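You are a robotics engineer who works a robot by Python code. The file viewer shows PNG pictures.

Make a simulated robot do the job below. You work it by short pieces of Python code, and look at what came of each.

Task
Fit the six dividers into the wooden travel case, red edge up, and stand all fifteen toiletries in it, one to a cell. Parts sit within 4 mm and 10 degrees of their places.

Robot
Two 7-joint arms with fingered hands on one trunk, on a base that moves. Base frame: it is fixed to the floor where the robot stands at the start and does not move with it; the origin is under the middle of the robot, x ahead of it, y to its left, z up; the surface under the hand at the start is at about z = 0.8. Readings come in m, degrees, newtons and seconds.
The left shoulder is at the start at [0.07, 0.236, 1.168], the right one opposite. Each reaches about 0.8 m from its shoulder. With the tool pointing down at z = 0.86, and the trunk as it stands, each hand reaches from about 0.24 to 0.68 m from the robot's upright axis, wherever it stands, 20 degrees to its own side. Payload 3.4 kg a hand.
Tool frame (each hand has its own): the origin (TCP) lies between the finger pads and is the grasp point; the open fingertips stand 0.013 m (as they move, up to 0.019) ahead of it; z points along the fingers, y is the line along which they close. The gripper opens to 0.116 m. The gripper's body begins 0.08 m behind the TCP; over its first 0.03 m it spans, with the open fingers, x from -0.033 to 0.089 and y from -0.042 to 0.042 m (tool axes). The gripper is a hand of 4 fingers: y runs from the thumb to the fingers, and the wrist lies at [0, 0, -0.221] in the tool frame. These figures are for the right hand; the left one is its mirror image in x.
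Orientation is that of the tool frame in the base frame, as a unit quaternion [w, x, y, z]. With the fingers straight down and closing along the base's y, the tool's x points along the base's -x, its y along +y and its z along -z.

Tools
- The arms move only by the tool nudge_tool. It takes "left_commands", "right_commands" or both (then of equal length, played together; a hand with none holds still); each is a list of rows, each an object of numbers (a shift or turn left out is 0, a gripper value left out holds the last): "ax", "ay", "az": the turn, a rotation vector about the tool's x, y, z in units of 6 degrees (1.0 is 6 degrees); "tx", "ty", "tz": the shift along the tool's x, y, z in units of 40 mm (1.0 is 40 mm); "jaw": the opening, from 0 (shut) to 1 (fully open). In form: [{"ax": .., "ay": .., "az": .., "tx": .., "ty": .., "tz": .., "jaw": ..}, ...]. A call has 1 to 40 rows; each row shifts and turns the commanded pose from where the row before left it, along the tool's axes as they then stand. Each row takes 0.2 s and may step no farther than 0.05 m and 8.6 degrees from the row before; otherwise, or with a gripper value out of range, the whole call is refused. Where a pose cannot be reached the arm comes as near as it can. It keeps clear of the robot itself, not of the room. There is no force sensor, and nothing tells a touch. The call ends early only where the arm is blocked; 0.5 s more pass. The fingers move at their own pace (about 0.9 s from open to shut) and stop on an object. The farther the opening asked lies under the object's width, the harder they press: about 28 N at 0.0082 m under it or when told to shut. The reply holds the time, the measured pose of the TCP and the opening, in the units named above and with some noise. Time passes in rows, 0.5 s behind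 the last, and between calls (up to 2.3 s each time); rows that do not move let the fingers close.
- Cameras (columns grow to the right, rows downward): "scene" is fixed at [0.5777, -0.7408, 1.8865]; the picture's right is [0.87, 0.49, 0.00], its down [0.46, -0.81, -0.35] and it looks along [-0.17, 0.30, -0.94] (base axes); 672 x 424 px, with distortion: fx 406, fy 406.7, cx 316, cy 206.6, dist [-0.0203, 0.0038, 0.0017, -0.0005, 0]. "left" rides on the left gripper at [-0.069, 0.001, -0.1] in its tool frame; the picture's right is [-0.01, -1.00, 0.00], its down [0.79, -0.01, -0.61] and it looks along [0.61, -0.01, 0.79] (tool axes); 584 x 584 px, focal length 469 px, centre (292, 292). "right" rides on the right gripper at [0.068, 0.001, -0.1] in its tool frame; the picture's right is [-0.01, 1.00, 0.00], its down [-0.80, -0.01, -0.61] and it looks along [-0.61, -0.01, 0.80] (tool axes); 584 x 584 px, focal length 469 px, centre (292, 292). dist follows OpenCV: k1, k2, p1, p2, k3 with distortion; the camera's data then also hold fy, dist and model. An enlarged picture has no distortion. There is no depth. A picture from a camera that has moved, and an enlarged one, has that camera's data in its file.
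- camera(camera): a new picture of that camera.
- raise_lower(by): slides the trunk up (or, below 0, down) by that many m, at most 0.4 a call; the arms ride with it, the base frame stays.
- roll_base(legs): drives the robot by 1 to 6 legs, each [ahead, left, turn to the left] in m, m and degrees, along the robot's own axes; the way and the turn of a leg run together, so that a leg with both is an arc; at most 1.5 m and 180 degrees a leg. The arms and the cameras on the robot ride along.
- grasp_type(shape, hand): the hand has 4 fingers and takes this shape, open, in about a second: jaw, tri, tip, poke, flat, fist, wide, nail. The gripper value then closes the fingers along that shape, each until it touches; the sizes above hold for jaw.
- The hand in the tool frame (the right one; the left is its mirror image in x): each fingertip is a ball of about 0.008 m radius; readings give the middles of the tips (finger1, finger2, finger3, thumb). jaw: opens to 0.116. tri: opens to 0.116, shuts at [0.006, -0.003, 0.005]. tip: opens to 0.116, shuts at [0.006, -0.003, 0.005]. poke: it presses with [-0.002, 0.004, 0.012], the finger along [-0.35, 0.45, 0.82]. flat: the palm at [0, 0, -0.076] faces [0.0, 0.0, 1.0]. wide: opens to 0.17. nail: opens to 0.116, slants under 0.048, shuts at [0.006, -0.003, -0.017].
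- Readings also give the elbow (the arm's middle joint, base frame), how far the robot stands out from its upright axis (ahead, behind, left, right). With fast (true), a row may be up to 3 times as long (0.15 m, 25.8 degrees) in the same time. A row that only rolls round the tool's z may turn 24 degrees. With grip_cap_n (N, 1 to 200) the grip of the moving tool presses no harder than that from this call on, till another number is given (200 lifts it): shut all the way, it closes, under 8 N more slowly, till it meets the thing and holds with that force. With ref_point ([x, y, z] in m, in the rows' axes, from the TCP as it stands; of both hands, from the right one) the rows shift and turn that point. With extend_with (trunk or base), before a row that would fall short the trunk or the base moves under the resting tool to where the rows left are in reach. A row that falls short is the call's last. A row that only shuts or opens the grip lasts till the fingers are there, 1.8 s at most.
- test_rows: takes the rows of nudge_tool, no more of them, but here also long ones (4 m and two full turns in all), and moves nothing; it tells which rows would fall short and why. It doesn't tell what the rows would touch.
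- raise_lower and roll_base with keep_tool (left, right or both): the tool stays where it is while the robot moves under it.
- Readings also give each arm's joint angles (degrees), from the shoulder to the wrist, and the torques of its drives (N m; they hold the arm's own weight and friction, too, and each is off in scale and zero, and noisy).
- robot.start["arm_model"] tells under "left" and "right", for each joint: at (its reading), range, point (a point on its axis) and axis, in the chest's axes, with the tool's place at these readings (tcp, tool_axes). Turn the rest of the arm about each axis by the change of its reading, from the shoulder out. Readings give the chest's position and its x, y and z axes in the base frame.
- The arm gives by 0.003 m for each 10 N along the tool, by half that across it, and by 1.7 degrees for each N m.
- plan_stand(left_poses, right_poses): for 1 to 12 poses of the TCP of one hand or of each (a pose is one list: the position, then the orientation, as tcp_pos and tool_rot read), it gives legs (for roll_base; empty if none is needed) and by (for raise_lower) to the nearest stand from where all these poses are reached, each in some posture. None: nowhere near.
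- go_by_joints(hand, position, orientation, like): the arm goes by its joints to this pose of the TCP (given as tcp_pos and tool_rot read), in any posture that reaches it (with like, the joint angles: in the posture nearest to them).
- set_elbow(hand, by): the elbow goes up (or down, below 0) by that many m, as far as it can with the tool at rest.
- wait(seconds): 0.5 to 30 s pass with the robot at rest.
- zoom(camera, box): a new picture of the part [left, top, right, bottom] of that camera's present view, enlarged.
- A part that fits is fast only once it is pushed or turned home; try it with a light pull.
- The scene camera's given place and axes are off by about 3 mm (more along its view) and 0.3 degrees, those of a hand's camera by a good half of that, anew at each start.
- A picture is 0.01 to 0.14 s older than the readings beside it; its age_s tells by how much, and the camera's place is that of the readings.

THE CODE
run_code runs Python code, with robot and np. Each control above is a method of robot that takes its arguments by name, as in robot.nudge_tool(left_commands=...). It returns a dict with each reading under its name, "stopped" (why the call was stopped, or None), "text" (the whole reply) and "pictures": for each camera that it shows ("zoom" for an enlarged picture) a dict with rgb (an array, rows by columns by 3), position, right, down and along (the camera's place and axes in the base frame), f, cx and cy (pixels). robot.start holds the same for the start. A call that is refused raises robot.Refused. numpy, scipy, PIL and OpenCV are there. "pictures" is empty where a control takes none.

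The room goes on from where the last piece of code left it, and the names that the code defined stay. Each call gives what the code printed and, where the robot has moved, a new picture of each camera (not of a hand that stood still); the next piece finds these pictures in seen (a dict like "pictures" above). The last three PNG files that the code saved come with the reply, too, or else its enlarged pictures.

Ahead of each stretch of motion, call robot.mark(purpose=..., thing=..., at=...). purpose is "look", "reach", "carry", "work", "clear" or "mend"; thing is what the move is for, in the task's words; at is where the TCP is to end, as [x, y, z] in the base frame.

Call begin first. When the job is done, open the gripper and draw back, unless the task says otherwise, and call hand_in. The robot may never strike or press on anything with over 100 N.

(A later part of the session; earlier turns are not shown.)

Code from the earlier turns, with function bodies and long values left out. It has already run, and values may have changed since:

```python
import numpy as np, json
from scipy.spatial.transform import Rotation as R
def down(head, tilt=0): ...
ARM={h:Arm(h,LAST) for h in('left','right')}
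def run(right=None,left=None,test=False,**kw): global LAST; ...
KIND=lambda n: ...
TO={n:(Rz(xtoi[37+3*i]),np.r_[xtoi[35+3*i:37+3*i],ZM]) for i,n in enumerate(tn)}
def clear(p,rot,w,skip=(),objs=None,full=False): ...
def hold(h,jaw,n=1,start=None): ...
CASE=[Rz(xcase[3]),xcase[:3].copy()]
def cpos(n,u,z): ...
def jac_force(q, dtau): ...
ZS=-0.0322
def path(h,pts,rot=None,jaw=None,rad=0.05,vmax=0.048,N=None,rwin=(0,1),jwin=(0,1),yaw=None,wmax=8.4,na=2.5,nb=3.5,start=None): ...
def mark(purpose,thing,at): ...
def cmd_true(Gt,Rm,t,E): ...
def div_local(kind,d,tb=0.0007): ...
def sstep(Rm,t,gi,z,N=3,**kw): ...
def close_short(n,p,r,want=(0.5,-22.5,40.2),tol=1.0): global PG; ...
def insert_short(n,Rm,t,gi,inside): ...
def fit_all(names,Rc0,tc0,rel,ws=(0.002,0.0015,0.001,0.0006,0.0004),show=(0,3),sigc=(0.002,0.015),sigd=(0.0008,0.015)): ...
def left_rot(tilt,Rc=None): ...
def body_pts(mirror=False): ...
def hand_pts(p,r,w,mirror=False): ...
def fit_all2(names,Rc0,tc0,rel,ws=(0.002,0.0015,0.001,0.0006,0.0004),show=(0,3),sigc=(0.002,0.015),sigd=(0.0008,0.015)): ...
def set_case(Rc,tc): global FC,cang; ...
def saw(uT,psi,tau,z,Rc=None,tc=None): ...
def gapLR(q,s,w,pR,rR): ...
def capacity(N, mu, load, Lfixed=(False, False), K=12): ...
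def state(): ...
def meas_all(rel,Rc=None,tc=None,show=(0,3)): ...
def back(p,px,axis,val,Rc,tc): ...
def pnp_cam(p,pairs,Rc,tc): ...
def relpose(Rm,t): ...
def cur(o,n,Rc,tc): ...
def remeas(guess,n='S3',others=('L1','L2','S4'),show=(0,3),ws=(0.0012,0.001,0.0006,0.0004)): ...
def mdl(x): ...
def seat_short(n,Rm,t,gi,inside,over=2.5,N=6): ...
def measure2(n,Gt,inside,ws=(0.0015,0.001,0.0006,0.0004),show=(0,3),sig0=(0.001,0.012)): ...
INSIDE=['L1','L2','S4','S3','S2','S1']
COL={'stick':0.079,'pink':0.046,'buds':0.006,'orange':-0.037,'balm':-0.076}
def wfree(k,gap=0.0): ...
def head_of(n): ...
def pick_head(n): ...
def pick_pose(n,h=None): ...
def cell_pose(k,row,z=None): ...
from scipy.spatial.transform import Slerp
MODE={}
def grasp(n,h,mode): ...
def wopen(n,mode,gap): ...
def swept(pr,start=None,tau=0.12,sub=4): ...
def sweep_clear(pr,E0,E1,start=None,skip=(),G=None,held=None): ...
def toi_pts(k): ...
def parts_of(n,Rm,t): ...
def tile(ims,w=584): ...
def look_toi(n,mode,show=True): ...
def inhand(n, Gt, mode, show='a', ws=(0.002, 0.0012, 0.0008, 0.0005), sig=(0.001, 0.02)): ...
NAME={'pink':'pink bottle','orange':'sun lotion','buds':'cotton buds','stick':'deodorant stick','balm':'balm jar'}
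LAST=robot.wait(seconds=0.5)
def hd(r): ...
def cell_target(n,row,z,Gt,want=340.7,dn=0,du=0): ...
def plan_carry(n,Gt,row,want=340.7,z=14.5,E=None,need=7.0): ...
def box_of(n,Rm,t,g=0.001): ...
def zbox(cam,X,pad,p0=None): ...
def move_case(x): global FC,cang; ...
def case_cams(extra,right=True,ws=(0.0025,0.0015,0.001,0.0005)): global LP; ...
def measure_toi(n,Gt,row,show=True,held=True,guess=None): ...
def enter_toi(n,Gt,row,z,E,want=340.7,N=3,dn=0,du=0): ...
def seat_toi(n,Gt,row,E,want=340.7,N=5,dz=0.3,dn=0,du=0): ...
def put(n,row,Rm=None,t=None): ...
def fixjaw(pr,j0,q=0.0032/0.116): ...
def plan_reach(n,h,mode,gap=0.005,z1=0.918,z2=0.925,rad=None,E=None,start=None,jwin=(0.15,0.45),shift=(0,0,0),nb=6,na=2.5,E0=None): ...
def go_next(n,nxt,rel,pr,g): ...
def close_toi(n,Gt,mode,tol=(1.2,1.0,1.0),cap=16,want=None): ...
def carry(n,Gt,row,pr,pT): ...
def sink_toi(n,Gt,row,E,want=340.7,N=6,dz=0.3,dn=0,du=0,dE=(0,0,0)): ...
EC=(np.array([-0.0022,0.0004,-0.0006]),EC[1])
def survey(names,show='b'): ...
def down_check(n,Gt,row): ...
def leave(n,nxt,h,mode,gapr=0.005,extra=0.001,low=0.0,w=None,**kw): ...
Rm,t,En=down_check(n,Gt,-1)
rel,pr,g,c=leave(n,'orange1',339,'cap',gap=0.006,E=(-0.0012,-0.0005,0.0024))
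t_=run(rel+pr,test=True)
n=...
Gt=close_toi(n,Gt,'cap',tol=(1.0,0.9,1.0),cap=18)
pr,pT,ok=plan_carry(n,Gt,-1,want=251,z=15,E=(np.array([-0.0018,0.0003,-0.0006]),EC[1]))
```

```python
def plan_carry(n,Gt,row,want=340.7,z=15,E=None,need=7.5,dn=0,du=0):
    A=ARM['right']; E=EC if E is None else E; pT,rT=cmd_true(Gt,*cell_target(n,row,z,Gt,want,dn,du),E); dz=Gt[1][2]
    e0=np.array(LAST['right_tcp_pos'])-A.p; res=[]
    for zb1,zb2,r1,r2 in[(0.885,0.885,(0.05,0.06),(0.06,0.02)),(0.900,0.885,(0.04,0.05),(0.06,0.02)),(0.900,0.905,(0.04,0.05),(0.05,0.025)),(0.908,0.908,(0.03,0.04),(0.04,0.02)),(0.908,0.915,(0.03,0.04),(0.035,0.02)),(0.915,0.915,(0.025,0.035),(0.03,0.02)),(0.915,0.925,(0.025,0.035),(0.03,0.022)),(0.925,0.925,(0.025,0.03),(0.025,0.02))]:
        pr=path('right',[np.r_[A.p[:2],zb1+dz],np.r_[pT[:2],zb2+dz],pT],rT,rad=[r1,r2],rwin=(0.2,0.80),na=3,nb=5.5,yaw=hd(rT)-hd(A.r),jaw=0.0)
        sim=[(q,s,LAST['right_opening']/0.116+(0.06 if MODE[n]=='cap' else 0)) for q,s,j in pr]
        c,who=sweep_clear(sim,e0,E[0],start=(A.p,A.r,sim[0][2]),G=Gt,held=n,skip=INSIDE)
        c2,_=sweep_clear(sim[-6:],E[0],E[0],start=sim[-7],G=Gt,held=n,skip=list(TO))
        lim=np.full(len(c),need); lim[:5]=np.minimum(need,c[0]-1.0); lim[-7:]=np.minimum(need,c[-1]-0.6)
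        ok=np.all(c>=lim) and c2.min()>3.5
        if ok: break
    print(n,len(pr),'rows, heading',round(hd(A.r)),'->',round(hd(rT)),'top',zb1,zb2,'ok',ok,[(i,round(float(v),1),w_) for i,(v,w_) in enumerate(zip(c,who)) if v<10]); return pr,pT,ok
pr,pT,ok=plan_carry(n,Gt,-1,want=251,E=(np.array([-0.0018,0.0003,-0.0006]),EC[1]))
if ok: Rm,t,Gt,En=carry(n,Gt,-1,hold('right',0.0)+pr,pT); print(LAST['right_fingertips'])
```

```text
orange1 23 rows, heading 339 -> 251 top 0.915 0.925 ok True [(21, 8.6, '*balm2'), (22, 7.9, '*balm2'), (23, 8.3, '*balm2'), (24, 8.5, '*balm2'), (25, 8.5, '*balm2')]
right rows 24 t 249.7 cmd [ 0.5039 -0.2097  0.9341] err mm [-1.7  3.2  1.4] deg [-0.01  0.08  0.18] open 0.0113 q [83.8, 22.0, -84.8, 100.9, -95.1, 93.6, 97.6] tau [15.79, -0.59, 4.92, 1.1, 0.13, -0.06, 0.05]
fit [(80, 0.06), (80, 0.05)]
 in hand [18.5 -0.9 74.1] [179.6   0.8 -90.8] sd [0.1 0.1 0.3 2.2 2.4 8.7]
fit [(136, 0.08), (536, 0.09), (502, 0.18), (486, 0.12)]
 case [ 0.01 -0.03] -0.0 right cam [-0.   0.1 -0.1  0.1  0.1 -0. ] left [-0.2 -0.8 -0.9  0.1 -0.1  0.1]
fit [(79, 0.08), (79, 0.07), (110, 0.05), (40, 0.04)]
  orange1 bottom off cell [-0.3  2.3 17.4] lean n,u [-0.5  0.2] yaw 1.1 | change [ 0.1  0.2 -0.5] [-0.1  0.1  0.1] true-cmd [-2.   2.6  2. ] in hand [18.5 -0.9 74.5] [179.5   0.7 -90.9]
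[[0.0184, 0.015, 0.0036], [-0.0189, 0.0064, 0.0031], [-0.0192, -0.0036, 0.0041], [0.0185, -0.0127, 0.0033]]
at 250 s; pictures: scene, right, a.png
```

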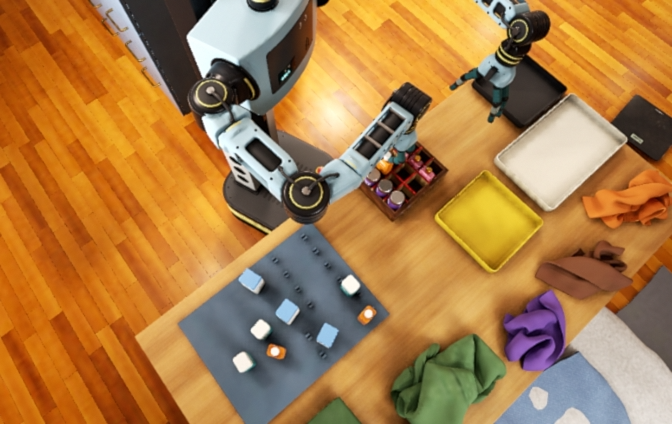

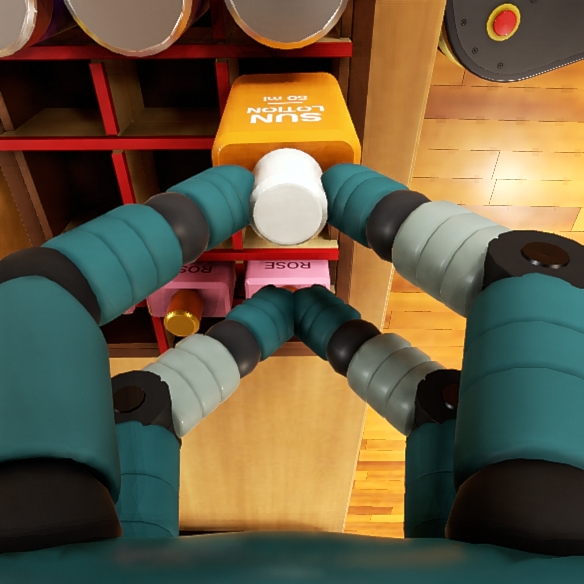

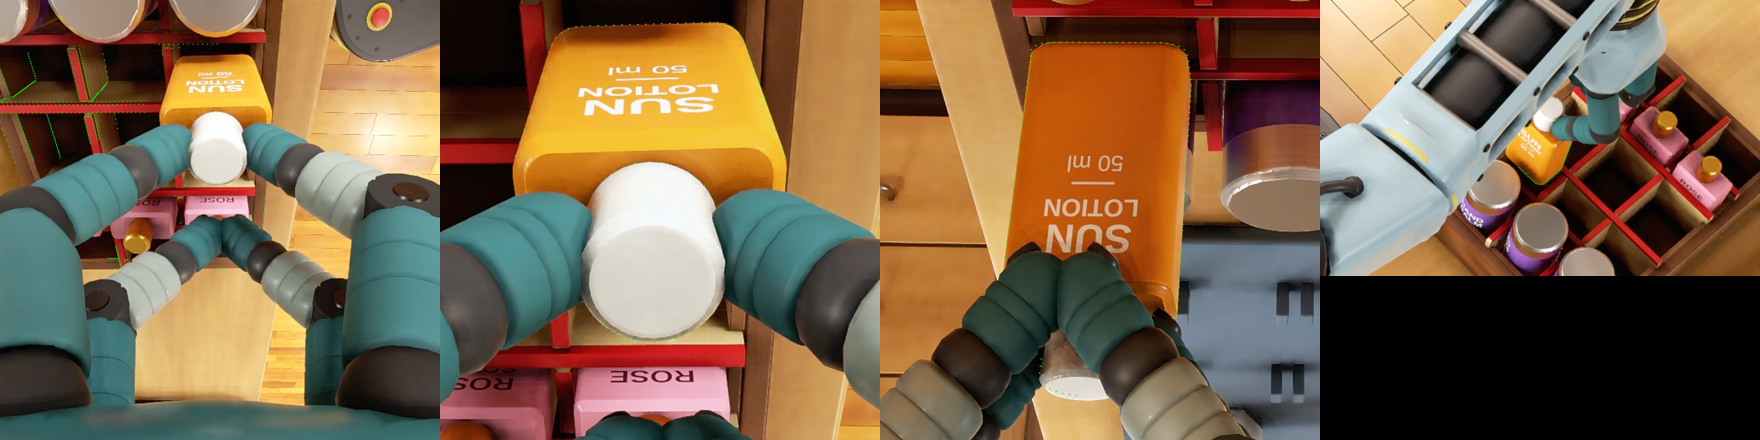

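```python
def enter_toi(n,Gt,row,z,E,want=340.7,N=3,dn=0,du=0):
    A=ARM['right']; pT,rT=cmd_true(Gt,*cell_target(n,row,z,Gt,want,dn,du),E); tau0=np.array(LAST['right_joint torques'])
    mark('carry','toiletry (%s)'%NAME[KIND(n)],pT-[0,0,z/1000-ZS])
    p0,r0=A.p.copy(),A.r; sl=Slerp([0,1],R.concatenate([r0,rT])); fz=[0.2,0.6,1.0]; fl=[0.85,1,1]
    run([(np.r_[p0[:2]+(pT-p0)[:2]*fl[i],p0[2]+(pT[2]-p0[2])*fz[i]],sl(fl[i]),A.jaw) for i in range(3)])
    F=jac_force(LAST['right_joint angles'],np.array(LAST['right_joint torques'])-tau0); print(' force',np.round(F,1)); return F
def offc(n,row,t): return CASE[0].T@(t-cpos(0.045*row,COL[KIND(n)],0))*1000
F=enter_toi(n,Gt,-1,3.0,(np.array([-0.002,0.0014,0.0010]),En[1]),want=251)
Rm,t,Gt,En=measure_toi(n,Gt,-1); o=offc(n,-1,t)
if o[2]<6.5 and np.abs(o[:2]).max()<1.9 and abs(F[2])<5:
    F=seat_toi(n,Gt,-1,(En[0]*[1,0.5,0]+[0,0,0.0008],En[1]),want=251,dz=0.0)
    Rm,t,En=down_check(n,Gt,-1)
```

```text
right rows 3 t 251.4 cmd [ 0.5043 -0.2114  0.9208] err mm [-3.   1.3  1.5] deg [-0.29 -0.08  0.31] open 0.0113 q [82.6, 22.5, -85.9, 101.1, -96.4, 92.3, 98.3] tau [15.05, -0.6, 4.38, 0.99, 0.04, -0.13, 0.01]
 force [-0.4 -0.3  2.1]
fit [(73, 0.08), (74, 0.09)]
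 in hand [19.5 -0.7 74.7] [178.4   0.5 -96.8] sd [ 0.1  0.2  0.4  3.3  3.3 14.6]
fit [(121, 0.1), (524, 0.09), (490, 0.18), (474, 0.12)]
 case [-0.01 -0.  ] 0.0 right cam [ 0.7  1.2  0.2 -1.1  0.9 -0.7] left [-0.  -0.1 -0.1 -0.4  0.1 -0. ]
fit [(58, 0.04), (58, 0.05), (84, 0.21), (25, 0.3)]
  orange1 bottom off cell [ 0.1 -1.   4.6] lean n,u [-0.4  0.4] yaw 3.0 | change [0.1 0.1 0.7] [ 0.8 -0.2 -3.1] true-cmd [-2.4  1.2  2.1] in hand [18.9 -0.8 74.1] [179.3   0.7 -93.7]
right rows 5 t 252.8 cmd [ 0.5056 -0.2108  0.8855] err mm [-1.6  0.6  0.6] deg [-0.33  0.33  0.5 ] open 0.011 q [79.0, 22.7, -88.1, 99.6, -99.6, 88.5, 99.7] tau [15.52, -0.6, 4.39, 1.07, 0.07, -0.04, 0.01]
 force [ 0.2  0.4 -0.7]
fit [(136, 0.08), (518, 0.09), (446, 0.18), (437, 0.13)]
 case [0.   0.02] -0.01 right cam [ 0.3  1.  -0.3 -0.8  1.4 -1.1] left [-0.  -0.   0.  -0.2 -0.   0.1]
  orange1 bottom off cell [ -0.7   0.2 -31.9] lean [0.4 0.1] true-cmd [-2.5  1.   1. ]
at 253 s; pictures: scene, right, a.png
```

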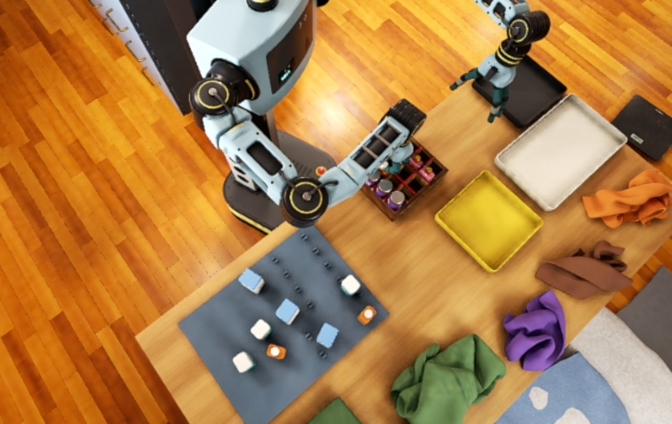

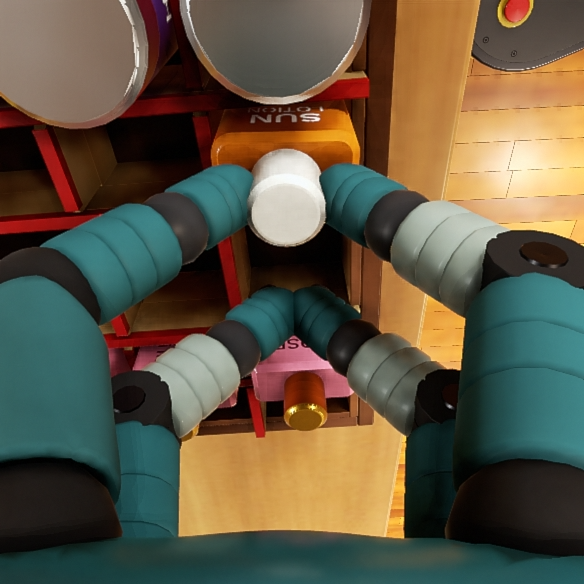

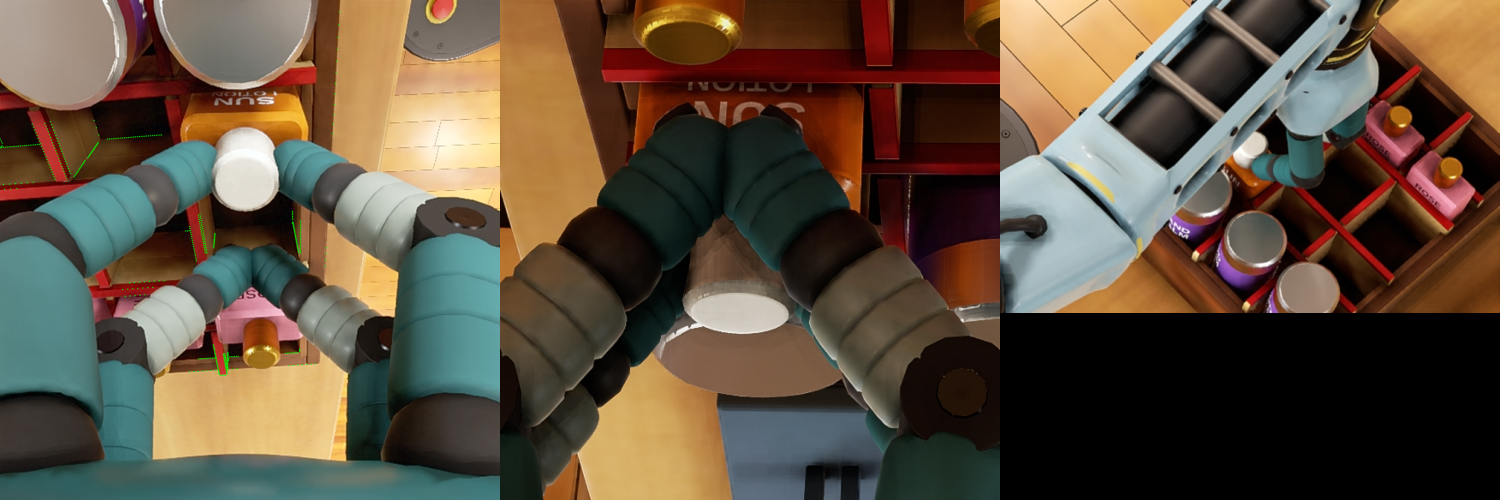

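```python
put(n,-1,Rm,t)
rel,pr,g,c=leave(n,'orange2',252,'cap',gapr=0.005,gap=0.0055,E=(-0.0013,-0.0003,0.0022))
t_=run(rel+pr,test=True)
if 'every row is in reach' in t_['text'] and c.min()>2:
    go_next('orange1','orange2',rel,pr,g); n='orange2'
    survey(['orange1']); p,r,Gt=look_toi(n,'cap')
```

```text
release opening 30.2 {'orange1': 1.3, 'balm1': 14.7, 'balm2': 17.8, 'L1': 18.2} if 2.5 wider {'orange1': 2.2, 'balm1': 13.9, 'L1': 18.2, 'balm2': 18.6}
orange2 17 rows; jaw 30.2 clearance [(0, 1.3, 'orange1'), (1, 2.0, 'orange1'), (2, 4.3, 'orange1'), (15, 7.9, 'orange2'), (16, 4.8, 'orange2'), (17, 2.1, 'orange2'), (18, 2.1, 'orange2'), (19, 2.1, 'orange2')]
every row is in reach
right fingertips at the last pose, as now bent (base frame): [[0.475, -0.778, 0.88], [0.494, -0.745, 0.88], [0.503, -0.748, 0.88], [0.501, -0.787, 0.88]]
at 253 s; pictures: scene
```

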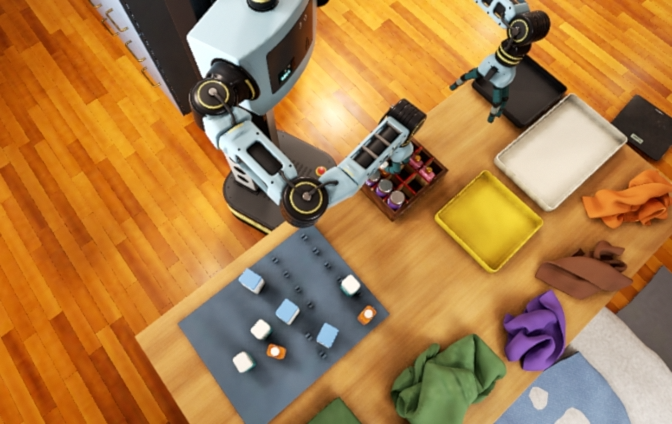

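```python
rel,pr,g,c=leave(n,'orange2',252,'cap',gapr=0.005,gap=0.0055,E=(-0.0013,-0.0003,0.0017))
go_next('orange1','orange2',rel,pr,g); n='orange2'
survey(['orange1']); p,r,Gt=look_toi(n,'cap')
```

```text
release opening 30.2 {'orange1': 1.3, 'balm1': 14.7, 'balm2': 17.8, 'L1': 18.2} if 2.5 wider {'orange1': 2.2, 'balm1': 13.9, 'L1': 18.2, 'balm2': 18.6}
orange2 17 rows; jaw 30.2 clearance [(0, 1.3, 'orange1'), (1, 2.0, 'orange1'), (2, 4.2, 'orange1'), (15, 7.9, 'orange2'), (16, 4.8, 'orange2'), (17, 2.1, 'orange2'), (18, 2.1, 'orange2'), (19, 2.1, 'orange2')]
right rows 1 t 254.2 cmd [ 0.5056 -0.2108  0.8855] err mm [-1.5  0.4  0.5] deg [-0.33  0.33  0.5 ] open 0.0306 q [79.0, 22.7, -88.1, 99.6, -99.6, 88.5, 99.7] tau [15.8, -0.9, 4.4, 1.37, 0.18, -0.02, -0.01]
right rows 17 t 258.8 cmd [ 0.4946 -0.7651  0.8834] err mm [ 0.8  2.1 -0.4] deg [-0.26  0.08 -0.2 ] open 0.0302 q [69.9, 85.2, -78.7, 78.0, -89.9, 81.0, 11.1] tau [8.41, 2.71, 4.23, 0.3, 0.08, -0.2, 0.03]
fit [(546, 0.09), (610, 0.16), (529, 0.13)]
 case [0. 0.] 0.01 right cam [ 0. -0.  0.  0. -0.  0.] left [ 0.3  0.9  0.9  0.1  0.1 -0.3]
fit [(95, 0.07), (90, 0.06)]
  placed orange1 off [ -0.8   0.3 -32.2] yaw -1.6 sd [0.1 0.1 0.1]
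fit [(223, 0.07), (90, 0.06)]
cam [ 0.4  1.3 -0.5  1.4 -0.7  0.6] obj [-0.08 -0.11] 0.12 true-cmd [-0.2  2.4  1.6] in hand [21.8  0.1 75.4] [-179.8    0.1 -122.3] {'orange2': 2.3, 'stick1': 9.1, 'buds2': 13.5, 'buds3': 42.9}
at 259 s; pictures: scene, right, b.png, a.png
```

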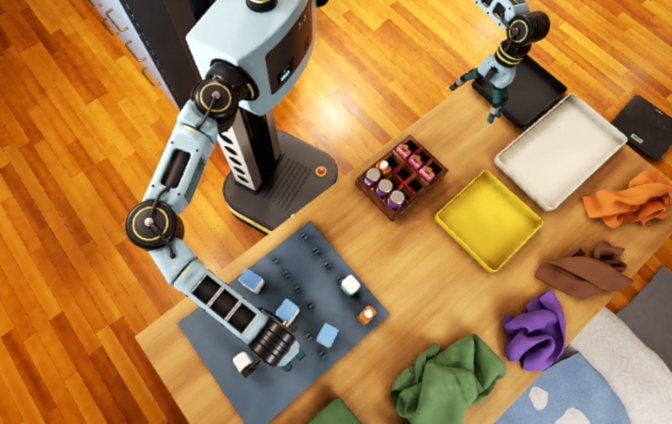

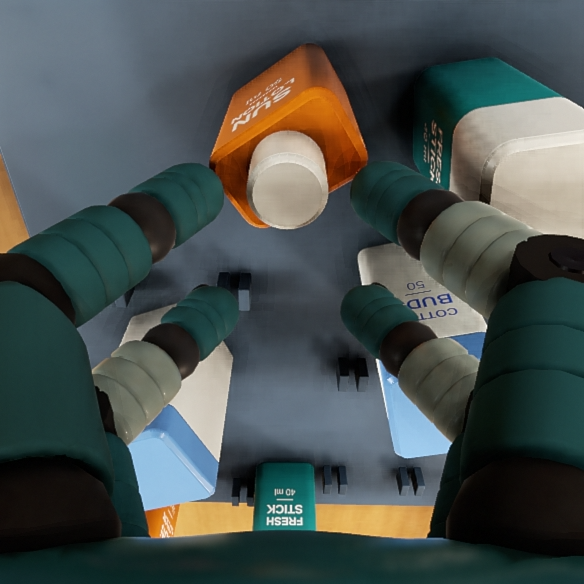

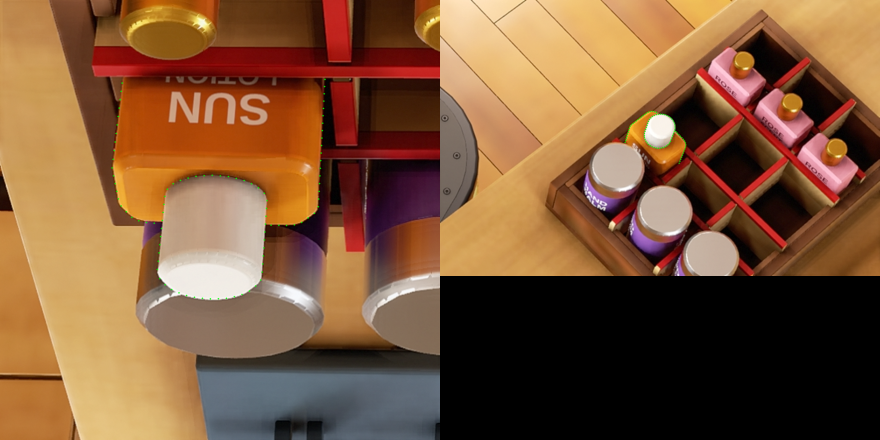

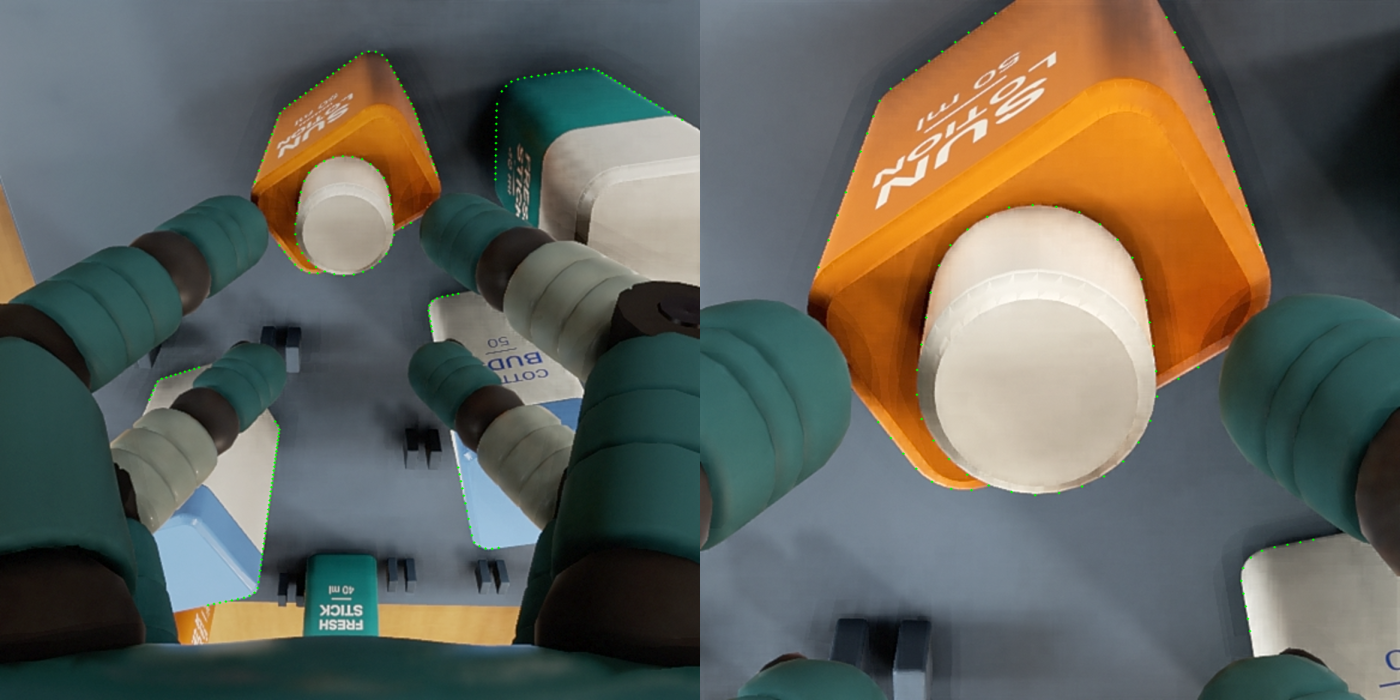

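```python
Gt=close_toi(n,Gt,'cap',tol=(1.0,0.9,1.0),cap=18,want=np.array([19.3,0,75]))
pr,pT,ok=plan_carry(n,Gt,0,want=219,E=(np.array([-0.0018,0.0012,0.0003]),EC[1]))
_=run(pr,test=True)
```

```text
right rows 3 t 260.2 cmd [ 0.4938 -0.7675  0.8834] err mm [-0.3  1.7  0.7] deg [-0.26  0.08 -0.2 ] open 0.011 q [69.8, 85.5, -78.6, 78.0, -89.8, 80.9, 10.7] tau [8.19, 2.73, 4.28, -0.03, 0.11, -0.1, 0.05]
[[0.019, 0.017, 0.0043], [-0.0185, 0.008, 0.005], [-0.0191, -0.0081, 0.0045], [0.0194, -0.0172, 0.0048]]
fit [(97, 0.04), (86, 0.05)]
 in hand [19.4 -0.  75.6] [-179.7    0.1 -122.2] sd [ 0.1  0.2  0.4  2.5  2.4 10.5]
orange2 19 rows, heading 252 -> 218 top 0.915 0.925 ok True [(17, 7.0, '*balm1'), (18, 6.3, '*balm1'), (19, 6.7, '*balm1'), (20, 6.8, '*balm1'), (21, 6.8, '*balm1')]
every row is in reach
right fingertips at the last pose, as now bent (base frame): [[0.528, -0.228, 0.93], [0.564, -0.211, 0.929], [0.574, -0.224, 0.929], [0.549, -0.255, 0.929]]
at 260 s; pictures: scene, right, a.png
```

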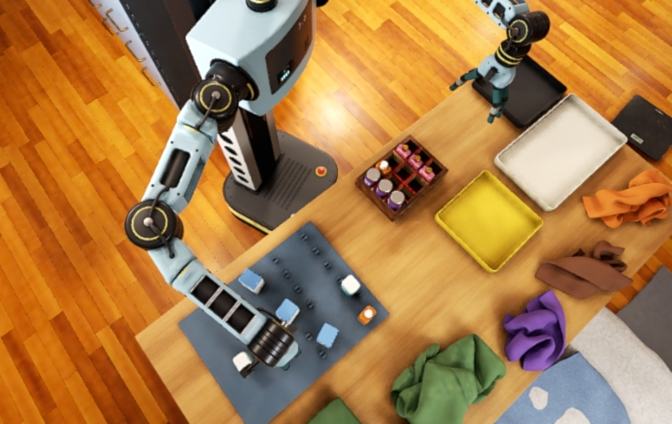

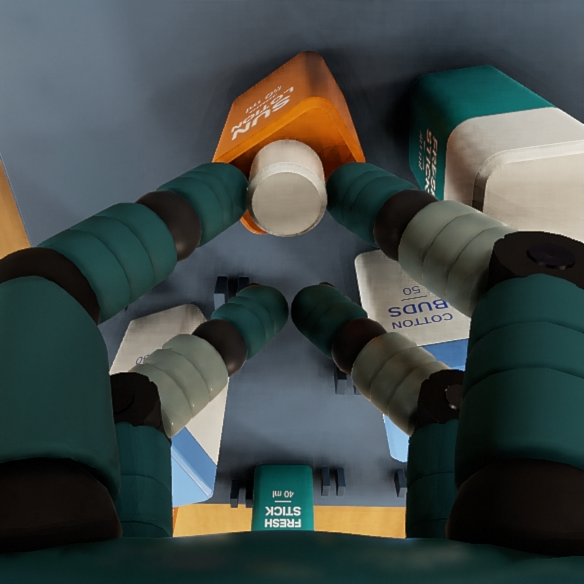

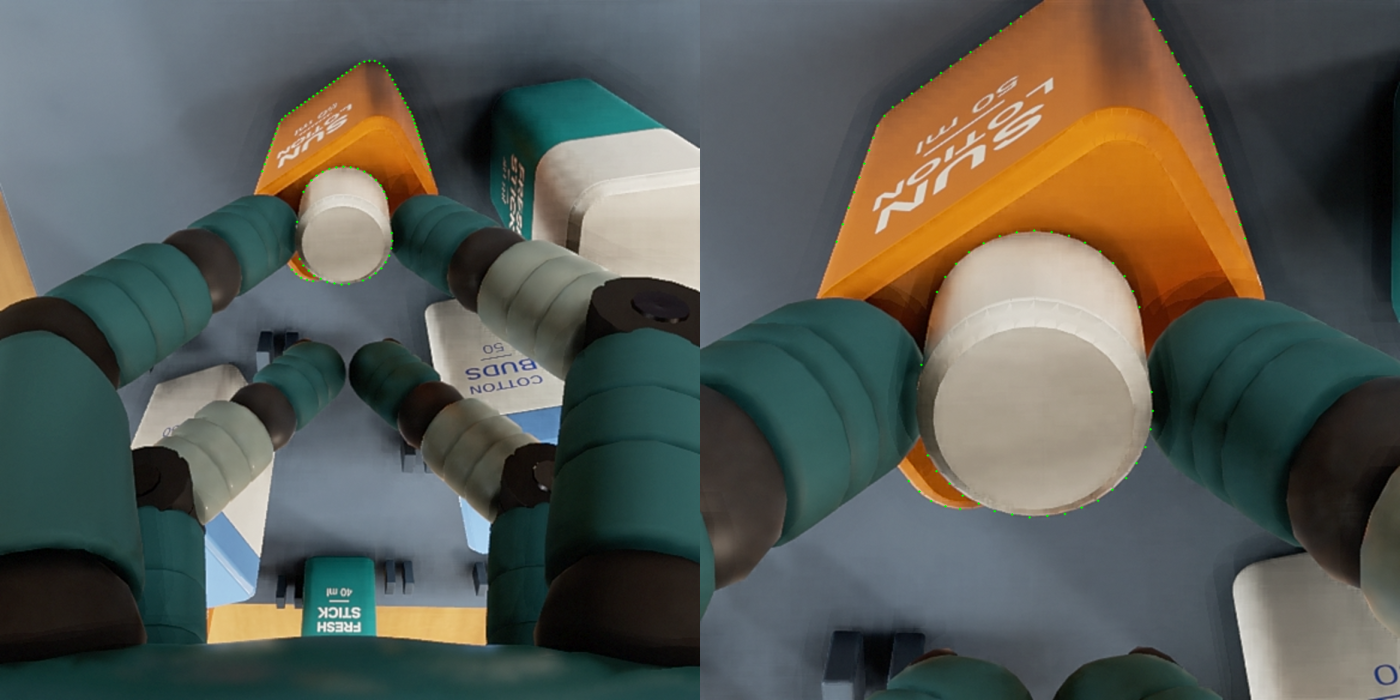

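```python
Rm,t,Gt,En=carry(n,Gt,0,hold('right',0.0,2)+pr,pT); print(LAST['right_fingertips'])
```

```text
right rows 21 t 265.6 cmd [ 0.5558 -0.2303  0.9344] err mm [-0.1  1.3 -2. ] deg [-0.38  0.42  0.15] open 0.0108 q [82.8, 21.6, -83.4, 89.8, -96.7, 94.2, 119.2] tau [16.68, -0.6, 4.6, 1.35, 0.11, -0.08, 0.03]
fit [(89, 0.04), (80, 0.06)]
 in hand [18.8 -0.9 74.8] [-180.     1.2 -122.9] sd [0.1 0.2 0.4 2.3 2.3 8.4]
fit [(147, 0.12), (464, 0.09), (191, 0.21), (267, 0.09)]
 case [ 0.04 -0.06] 0.0 right cam [-0.2  0.5  0.3 -0.1 -0.3 -0.7] left [-0.2 -0.8 -0.8  0.2 -0.2  0.3]
fit [(89, 0.07), (79, 0.06), (105, 0.08), (27, 0.12)]
  orange2 bottom off cell [ 1.4  0.7 14.4] lean n,u [-0.9  0.5] yaw 0.7 | change [ 0.2  0.4 -0.7] [-0.1  0.1 -0. ] true-cmd [-1.1  1.6 -0.7] in hand [18.7 -0.8 75.3] [ 179.9    1.1 -122.9]
[[0.0186, 0.0157, 0.0034], [-0.0191, 0.0048, 0.0034], [-0.0188, -0.0055, 0.0033], [0.0195, -0.0147, 0.0038]]
at 266 s; pictures: scene, right, a.png
```

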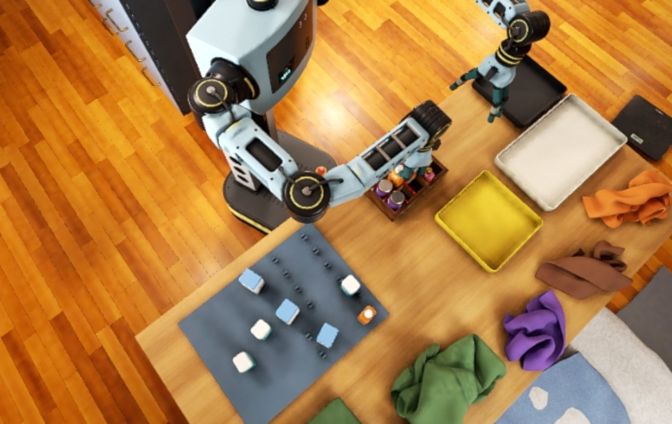

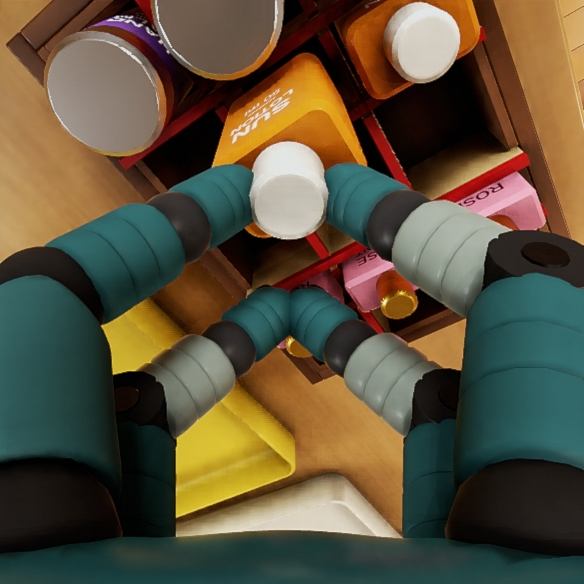

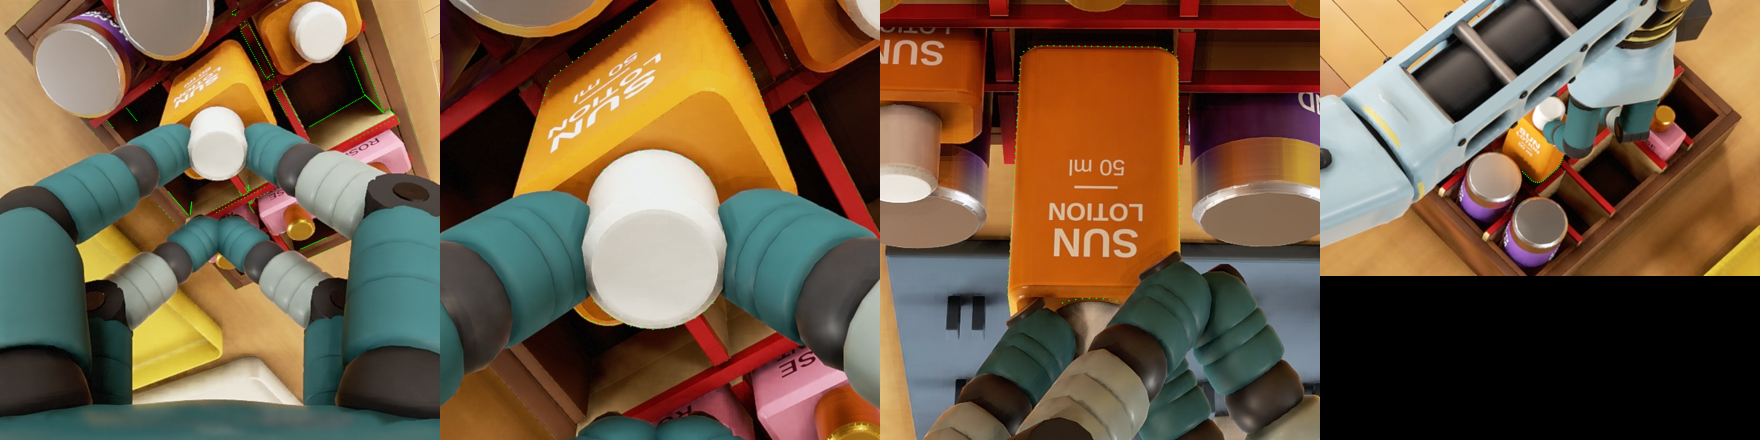

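```python
F=sink_toi(n,Gt,0,(np.array([-0.0014,0.0012,0.0003]),En[1]),want=219,dz=0.0,N=7)
Rm,t,En=down_check(n,Gt,0); put(n,0,Rm,t)
rel,pr,g,c=leave(n,'orange3',314,'cap',gapr=0.004,gap=0.0055,E=(-0.0013,-0.0003,0.0012))
t_=run(rel+pr,test=True)
```

```text
right rows 7 t 267.5 cmd [ 0.5556 -0.2313  0.8868] err mm [-2.5  2.3 -1.6] deg [-0.28  0.04  0.26] open 0.0108 q [78.3, 21.9, -85.9, 88.7, -99.8, 89.2, 118.6] tau [16.78, -0.84, 4.44, 1.32, 0.08, -0.14, 0.02]
 force [-0.2 -0.2  0.4]
fit [(91, 0.09), (455, 0.09), (133, 0.2), (204, 0.09)]
 case [0.02 0.  ] -0.01 right cam [ 0.7  0.8 -1.1 -0.3 -1.   0.2] left [-0.  -0.1 -0.2 -0.2  0.1  0. ]
  orange2 bottom off cell [ -1.    0.5 -32.7] lean [ 0.  -0.2] true-cmd [-2.2  1.8 -0.1]
release opening 28.2 {'orange2': 0.9, 'orange1': 5.5, 'balm1': 5.8, 'balm3': 9.6} if 2.5 wider {'orange2': 1.4, 'orange1': 4.8, 'balm1': 5.8, 'balm3': 8.2}
orange3 18 rows; jaw 28.2 clearance [(0, 0.9, 'orange2'), (1, 1.7, 'orange2'), (2, 2.0, 'orange2'), (3, 8.8, 'orange2'), (16, 7.3, 'orange3'), (17, 3.9, 'orange3'), (18, 1.9, 'orange3'), (19, 1.9, 'orange3'), (20, 1.9, 'orange3')]
every row is in reach
right fingertips at the last pose, as now bent (base frame): [[0.628, -0.608, 0.881], [0.609, -0.574, 0.882], [0.616, -0.567, 0.882], [0.649, -0.588, 0.881]]
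at 267 s; pictures: scene, right, a.png
```

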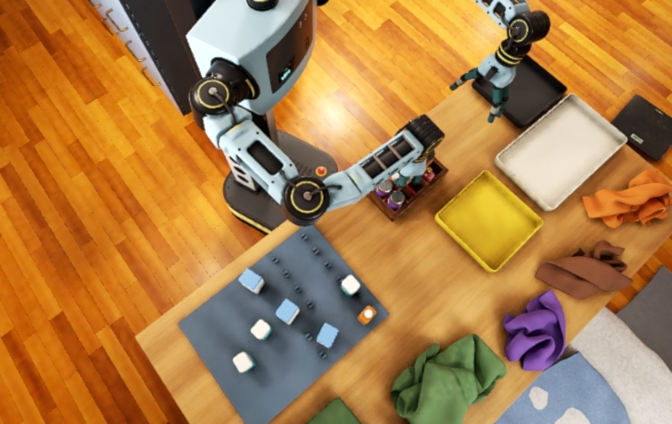

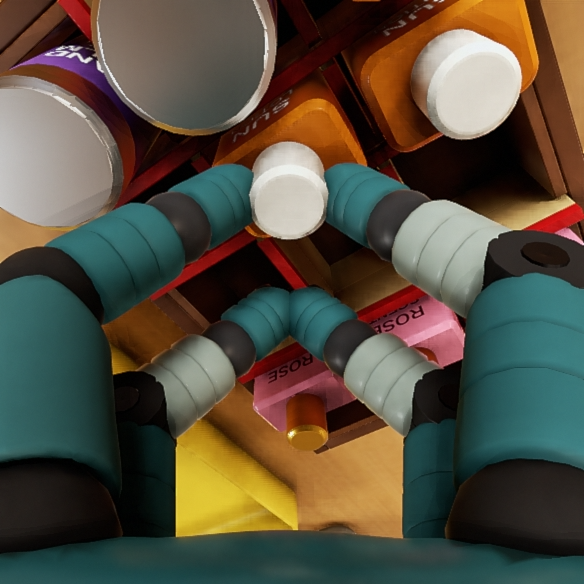

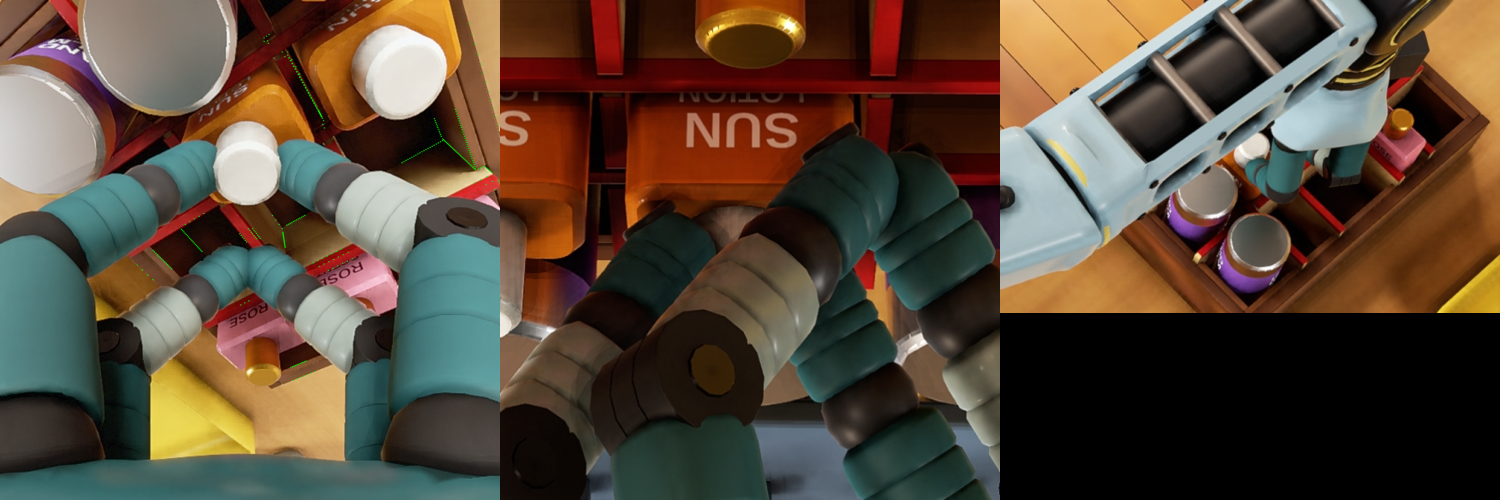

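```python
rel,pr,g,c=leave(n,'orange3',314,'cap',gapr=0.004,gap=0.0058,E=(-0.0013,-0.0003,0.0012),z1=0.925,rad=[(0.02,0.05),(0.05,0.018)],na=3)
if c[2:15].min()>2.8:
    go_next('orange2','orange3',rel,pr,g); n='orange3'
    survey(['orange2']); p,r,Gt=look_toi(n,'cap')
```

```text
release opening 28.2 {'orange2': 0.9, 'orange1': 5.5, 'balm1': 5.8, 'balm3': 9.6} if 2.5 wider {'orange2': 1.4, 'orange1': 4.8, 'balm1': 5.8, 'balm3': 8.2}
orange3 19 rows; jaw 31.8 clearance [(0, 0.9, 'orange2'), (1, 1.5, 'orange2'), (2, 3.1, 'orange2'), (3, 10.4, 'orange2'), (17, 8.5, 'orange3'), (18, 5.9, 'orange3'), (19, 2.4, 'orange3'), (20, 2.4, 'orange3'), (21, 2.4, 'orange3')]
right rows 1 t 268.6 cmd [ 0.5556 -0.2313  0.8868] err mm [-2.6  2.4 -1.3] deg [-0.28  0.04  0.26] open 0.0304 q [78.3, 21.9, -85.9, 88.7, -99.8, 89.2, 118.6] tau [17.0, -0.89, 4.43, 1.49, 0.17, -0.05, 0.01]
right rows 19 t 273.6 cmd [ 0.6265 -0.585   0.8839] err mm [-3.   1.9  1.9] deg [-0.31  0.14  0.2 ] open 0.0302 q [78.0, 56.3, -82.6, 72.1, -95.8, 85.4, -28.4] tau [16.24, 0.43, 4.38, 0.98, 0.09, -0.07, 0.06]
fit [(487, 0.08), (554, 0.16), (471, 0.12)]
 case [-0.06  0.05] 0.0 right cam [ 0.  0.  0. -0.  0.  0.] left [ 0.1  0.5  0.6 -0.2  0.1 -0.1]
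fit [(92, 0.06), (89, 0.09)]
  placed orange2 off [ -0.8   0.2 -32.2] yaw 0.3 sd [0.1 0.1 0.1]
fit [(184, 0.06), (107, 0.07)]
cam [ 0.4  1.2 -0.2  0.2  0.8  1. ] obj [ 0.14 -0.18] 0.16 true-cmd [-3.8  1.4  3. ] in hand [22.  -0.7 77.3] [-179.9    0.2 -122.1] {'orange3': 3.9, 'stick3': 7.5, 'buds3': 45.0, 'buds2': 113.3}
at 274 s; pictures: scene, right, b.png, a.png
```

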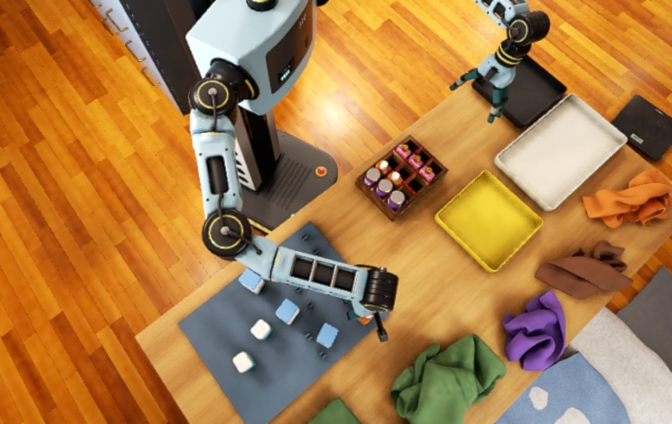

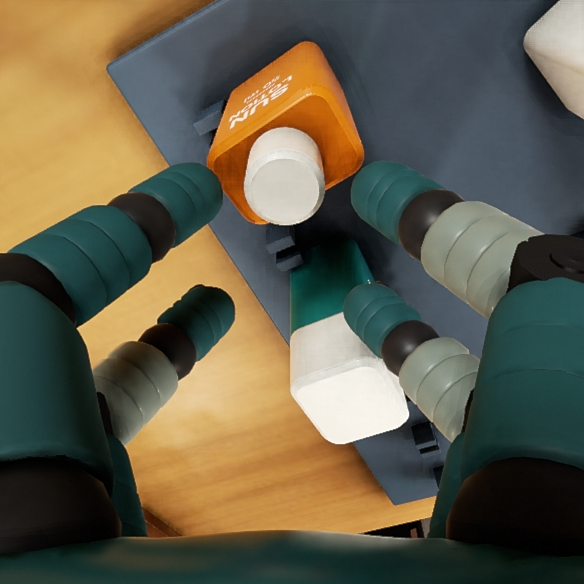

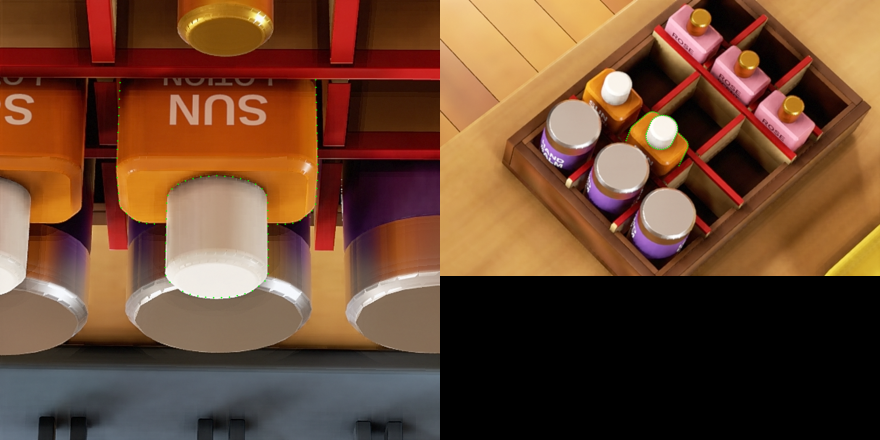

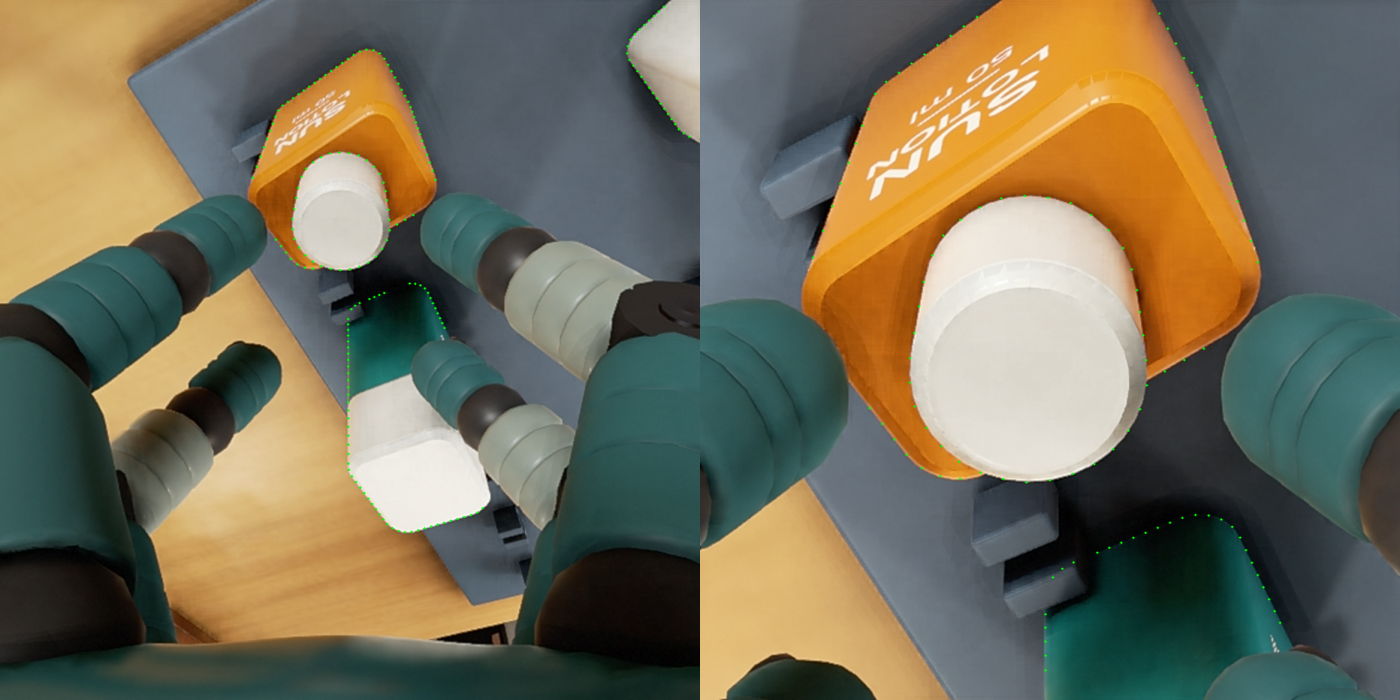

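```python
Gt=close_toi(n,Gt,'cap',tol=(1.0,0.6,1.0),cap=18,want=np.array([19.2,0,75.4]))
pr,pT,ok=plan_carry(n,Gt,1,want=219,E=(np.array([-0.0020,0.0015,-0.0004]),EC[1]))
t_=run(pr,test=True)
if ok and 'every row is in reach' in t_['text'] and abs(Gt[1][0]-0.019)<0.0016 and abs(Gt[1][2]-0.075)<0.002:
    Rm,t,Gt,En=carry(n,Gt,1,hold('right',0.0,2)+pr,pT); print(LAST['right_fingertips'])
```

```text
right rows 3 t 275.1 cmd [ 0.6289 -0.5866  0.8819] err mm [-2.1  2.7  1.6] deg [-0.31  0.14  0.2 ] open 0.0132 q [77.9, 55.4, -82.6, 70.5, -95.9, 85.1, -29.1] tau [15.39, 0.13, 4.16, 0.56, 0.19, -0.2, 0.03]
[[0.0185, 0.0195, 0.0051], [-0.0187, 0.0064, 0.0047], [-0.0188, -0.0071, 0.0056], [0.0189, -0.0187, 0.0037]]
fit [(108, 0.07), (99, 0.06)]
 in hand [18.5  0.8 74.7] [-179.8    0.3 -122.4] sd [0.1 0.2 0.4 2.4 2.4 9.9]
orange3 20 rows, heading 314 -> 218 top 0.915 0.925 ok True [(18, 6.8, '*balm3'), (19, 6.2, '*balm3'), (20, 6.5, '*balm3'), (21, 6.6, '*balm3'), (22, 6.7, '*balm3')]
every row is in reach
right fingertips at the last pose, as now bent (base frame): [[0.57, -0.244, 0.929], [0.608, -0.23, 0.929], [0.615, -0.239, 0.928], [0.592, -0.271, 0.93]]
right rows 22 t 280.9 cmd [ 0.5984 -0.2469  0.9341] err mm [-1.7  1.5 -2.1] deg [-0.23  0.08 -0.17] open 0.0113 q [84.9, 20.1, -85.2, 79.3, -95.2, 92.1, 110.8] tau [18.02, -0.48, 4.62, 0.92, 0.05, -0.11, 0.02]
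fit [(86, 0.05), (76, 0.04)]
 in hand [18.8 -1.6 74.3] [ 179.1    1.8 -122.9] sd [0.1 0.2 0.4 2.4 2.4 8.6]
fit [(165, 0.11), (433, 0.09), (18, 0.26), (93, 0.16)]
 case [ 0.21 -0.16] 0.01 right cam [ 0.4  2.2 -0.2 -1.4  1.2 -0.3] left [ 0.  -0.4 -0.5  0.3 -0.   0.2]
fit [(87, 0.08), (77, 0.04), (108, 0.1), (39, 0.08)]
  orange3 bottom off cell [ 2.4 -1.2 13.8] lean n,u [-1.5  1.1] yaw 0.6 | change [ 0.   0.2 -0.6] [-0.1  0.1  0.3] true-cmd [-1.2  1.3 -1.5] in hand [18.8 -1.6 74.7] [ 179.     1.8 -123.2]
[[0.0188, 0.0151, 0.0043], [-0.019, 0.0047, 0.0043], [-0.0191, -0.005, 0.0034], [0.0184, -0.013, 0.0029]]
at 281 s; pictures: scene, right, a.png
```

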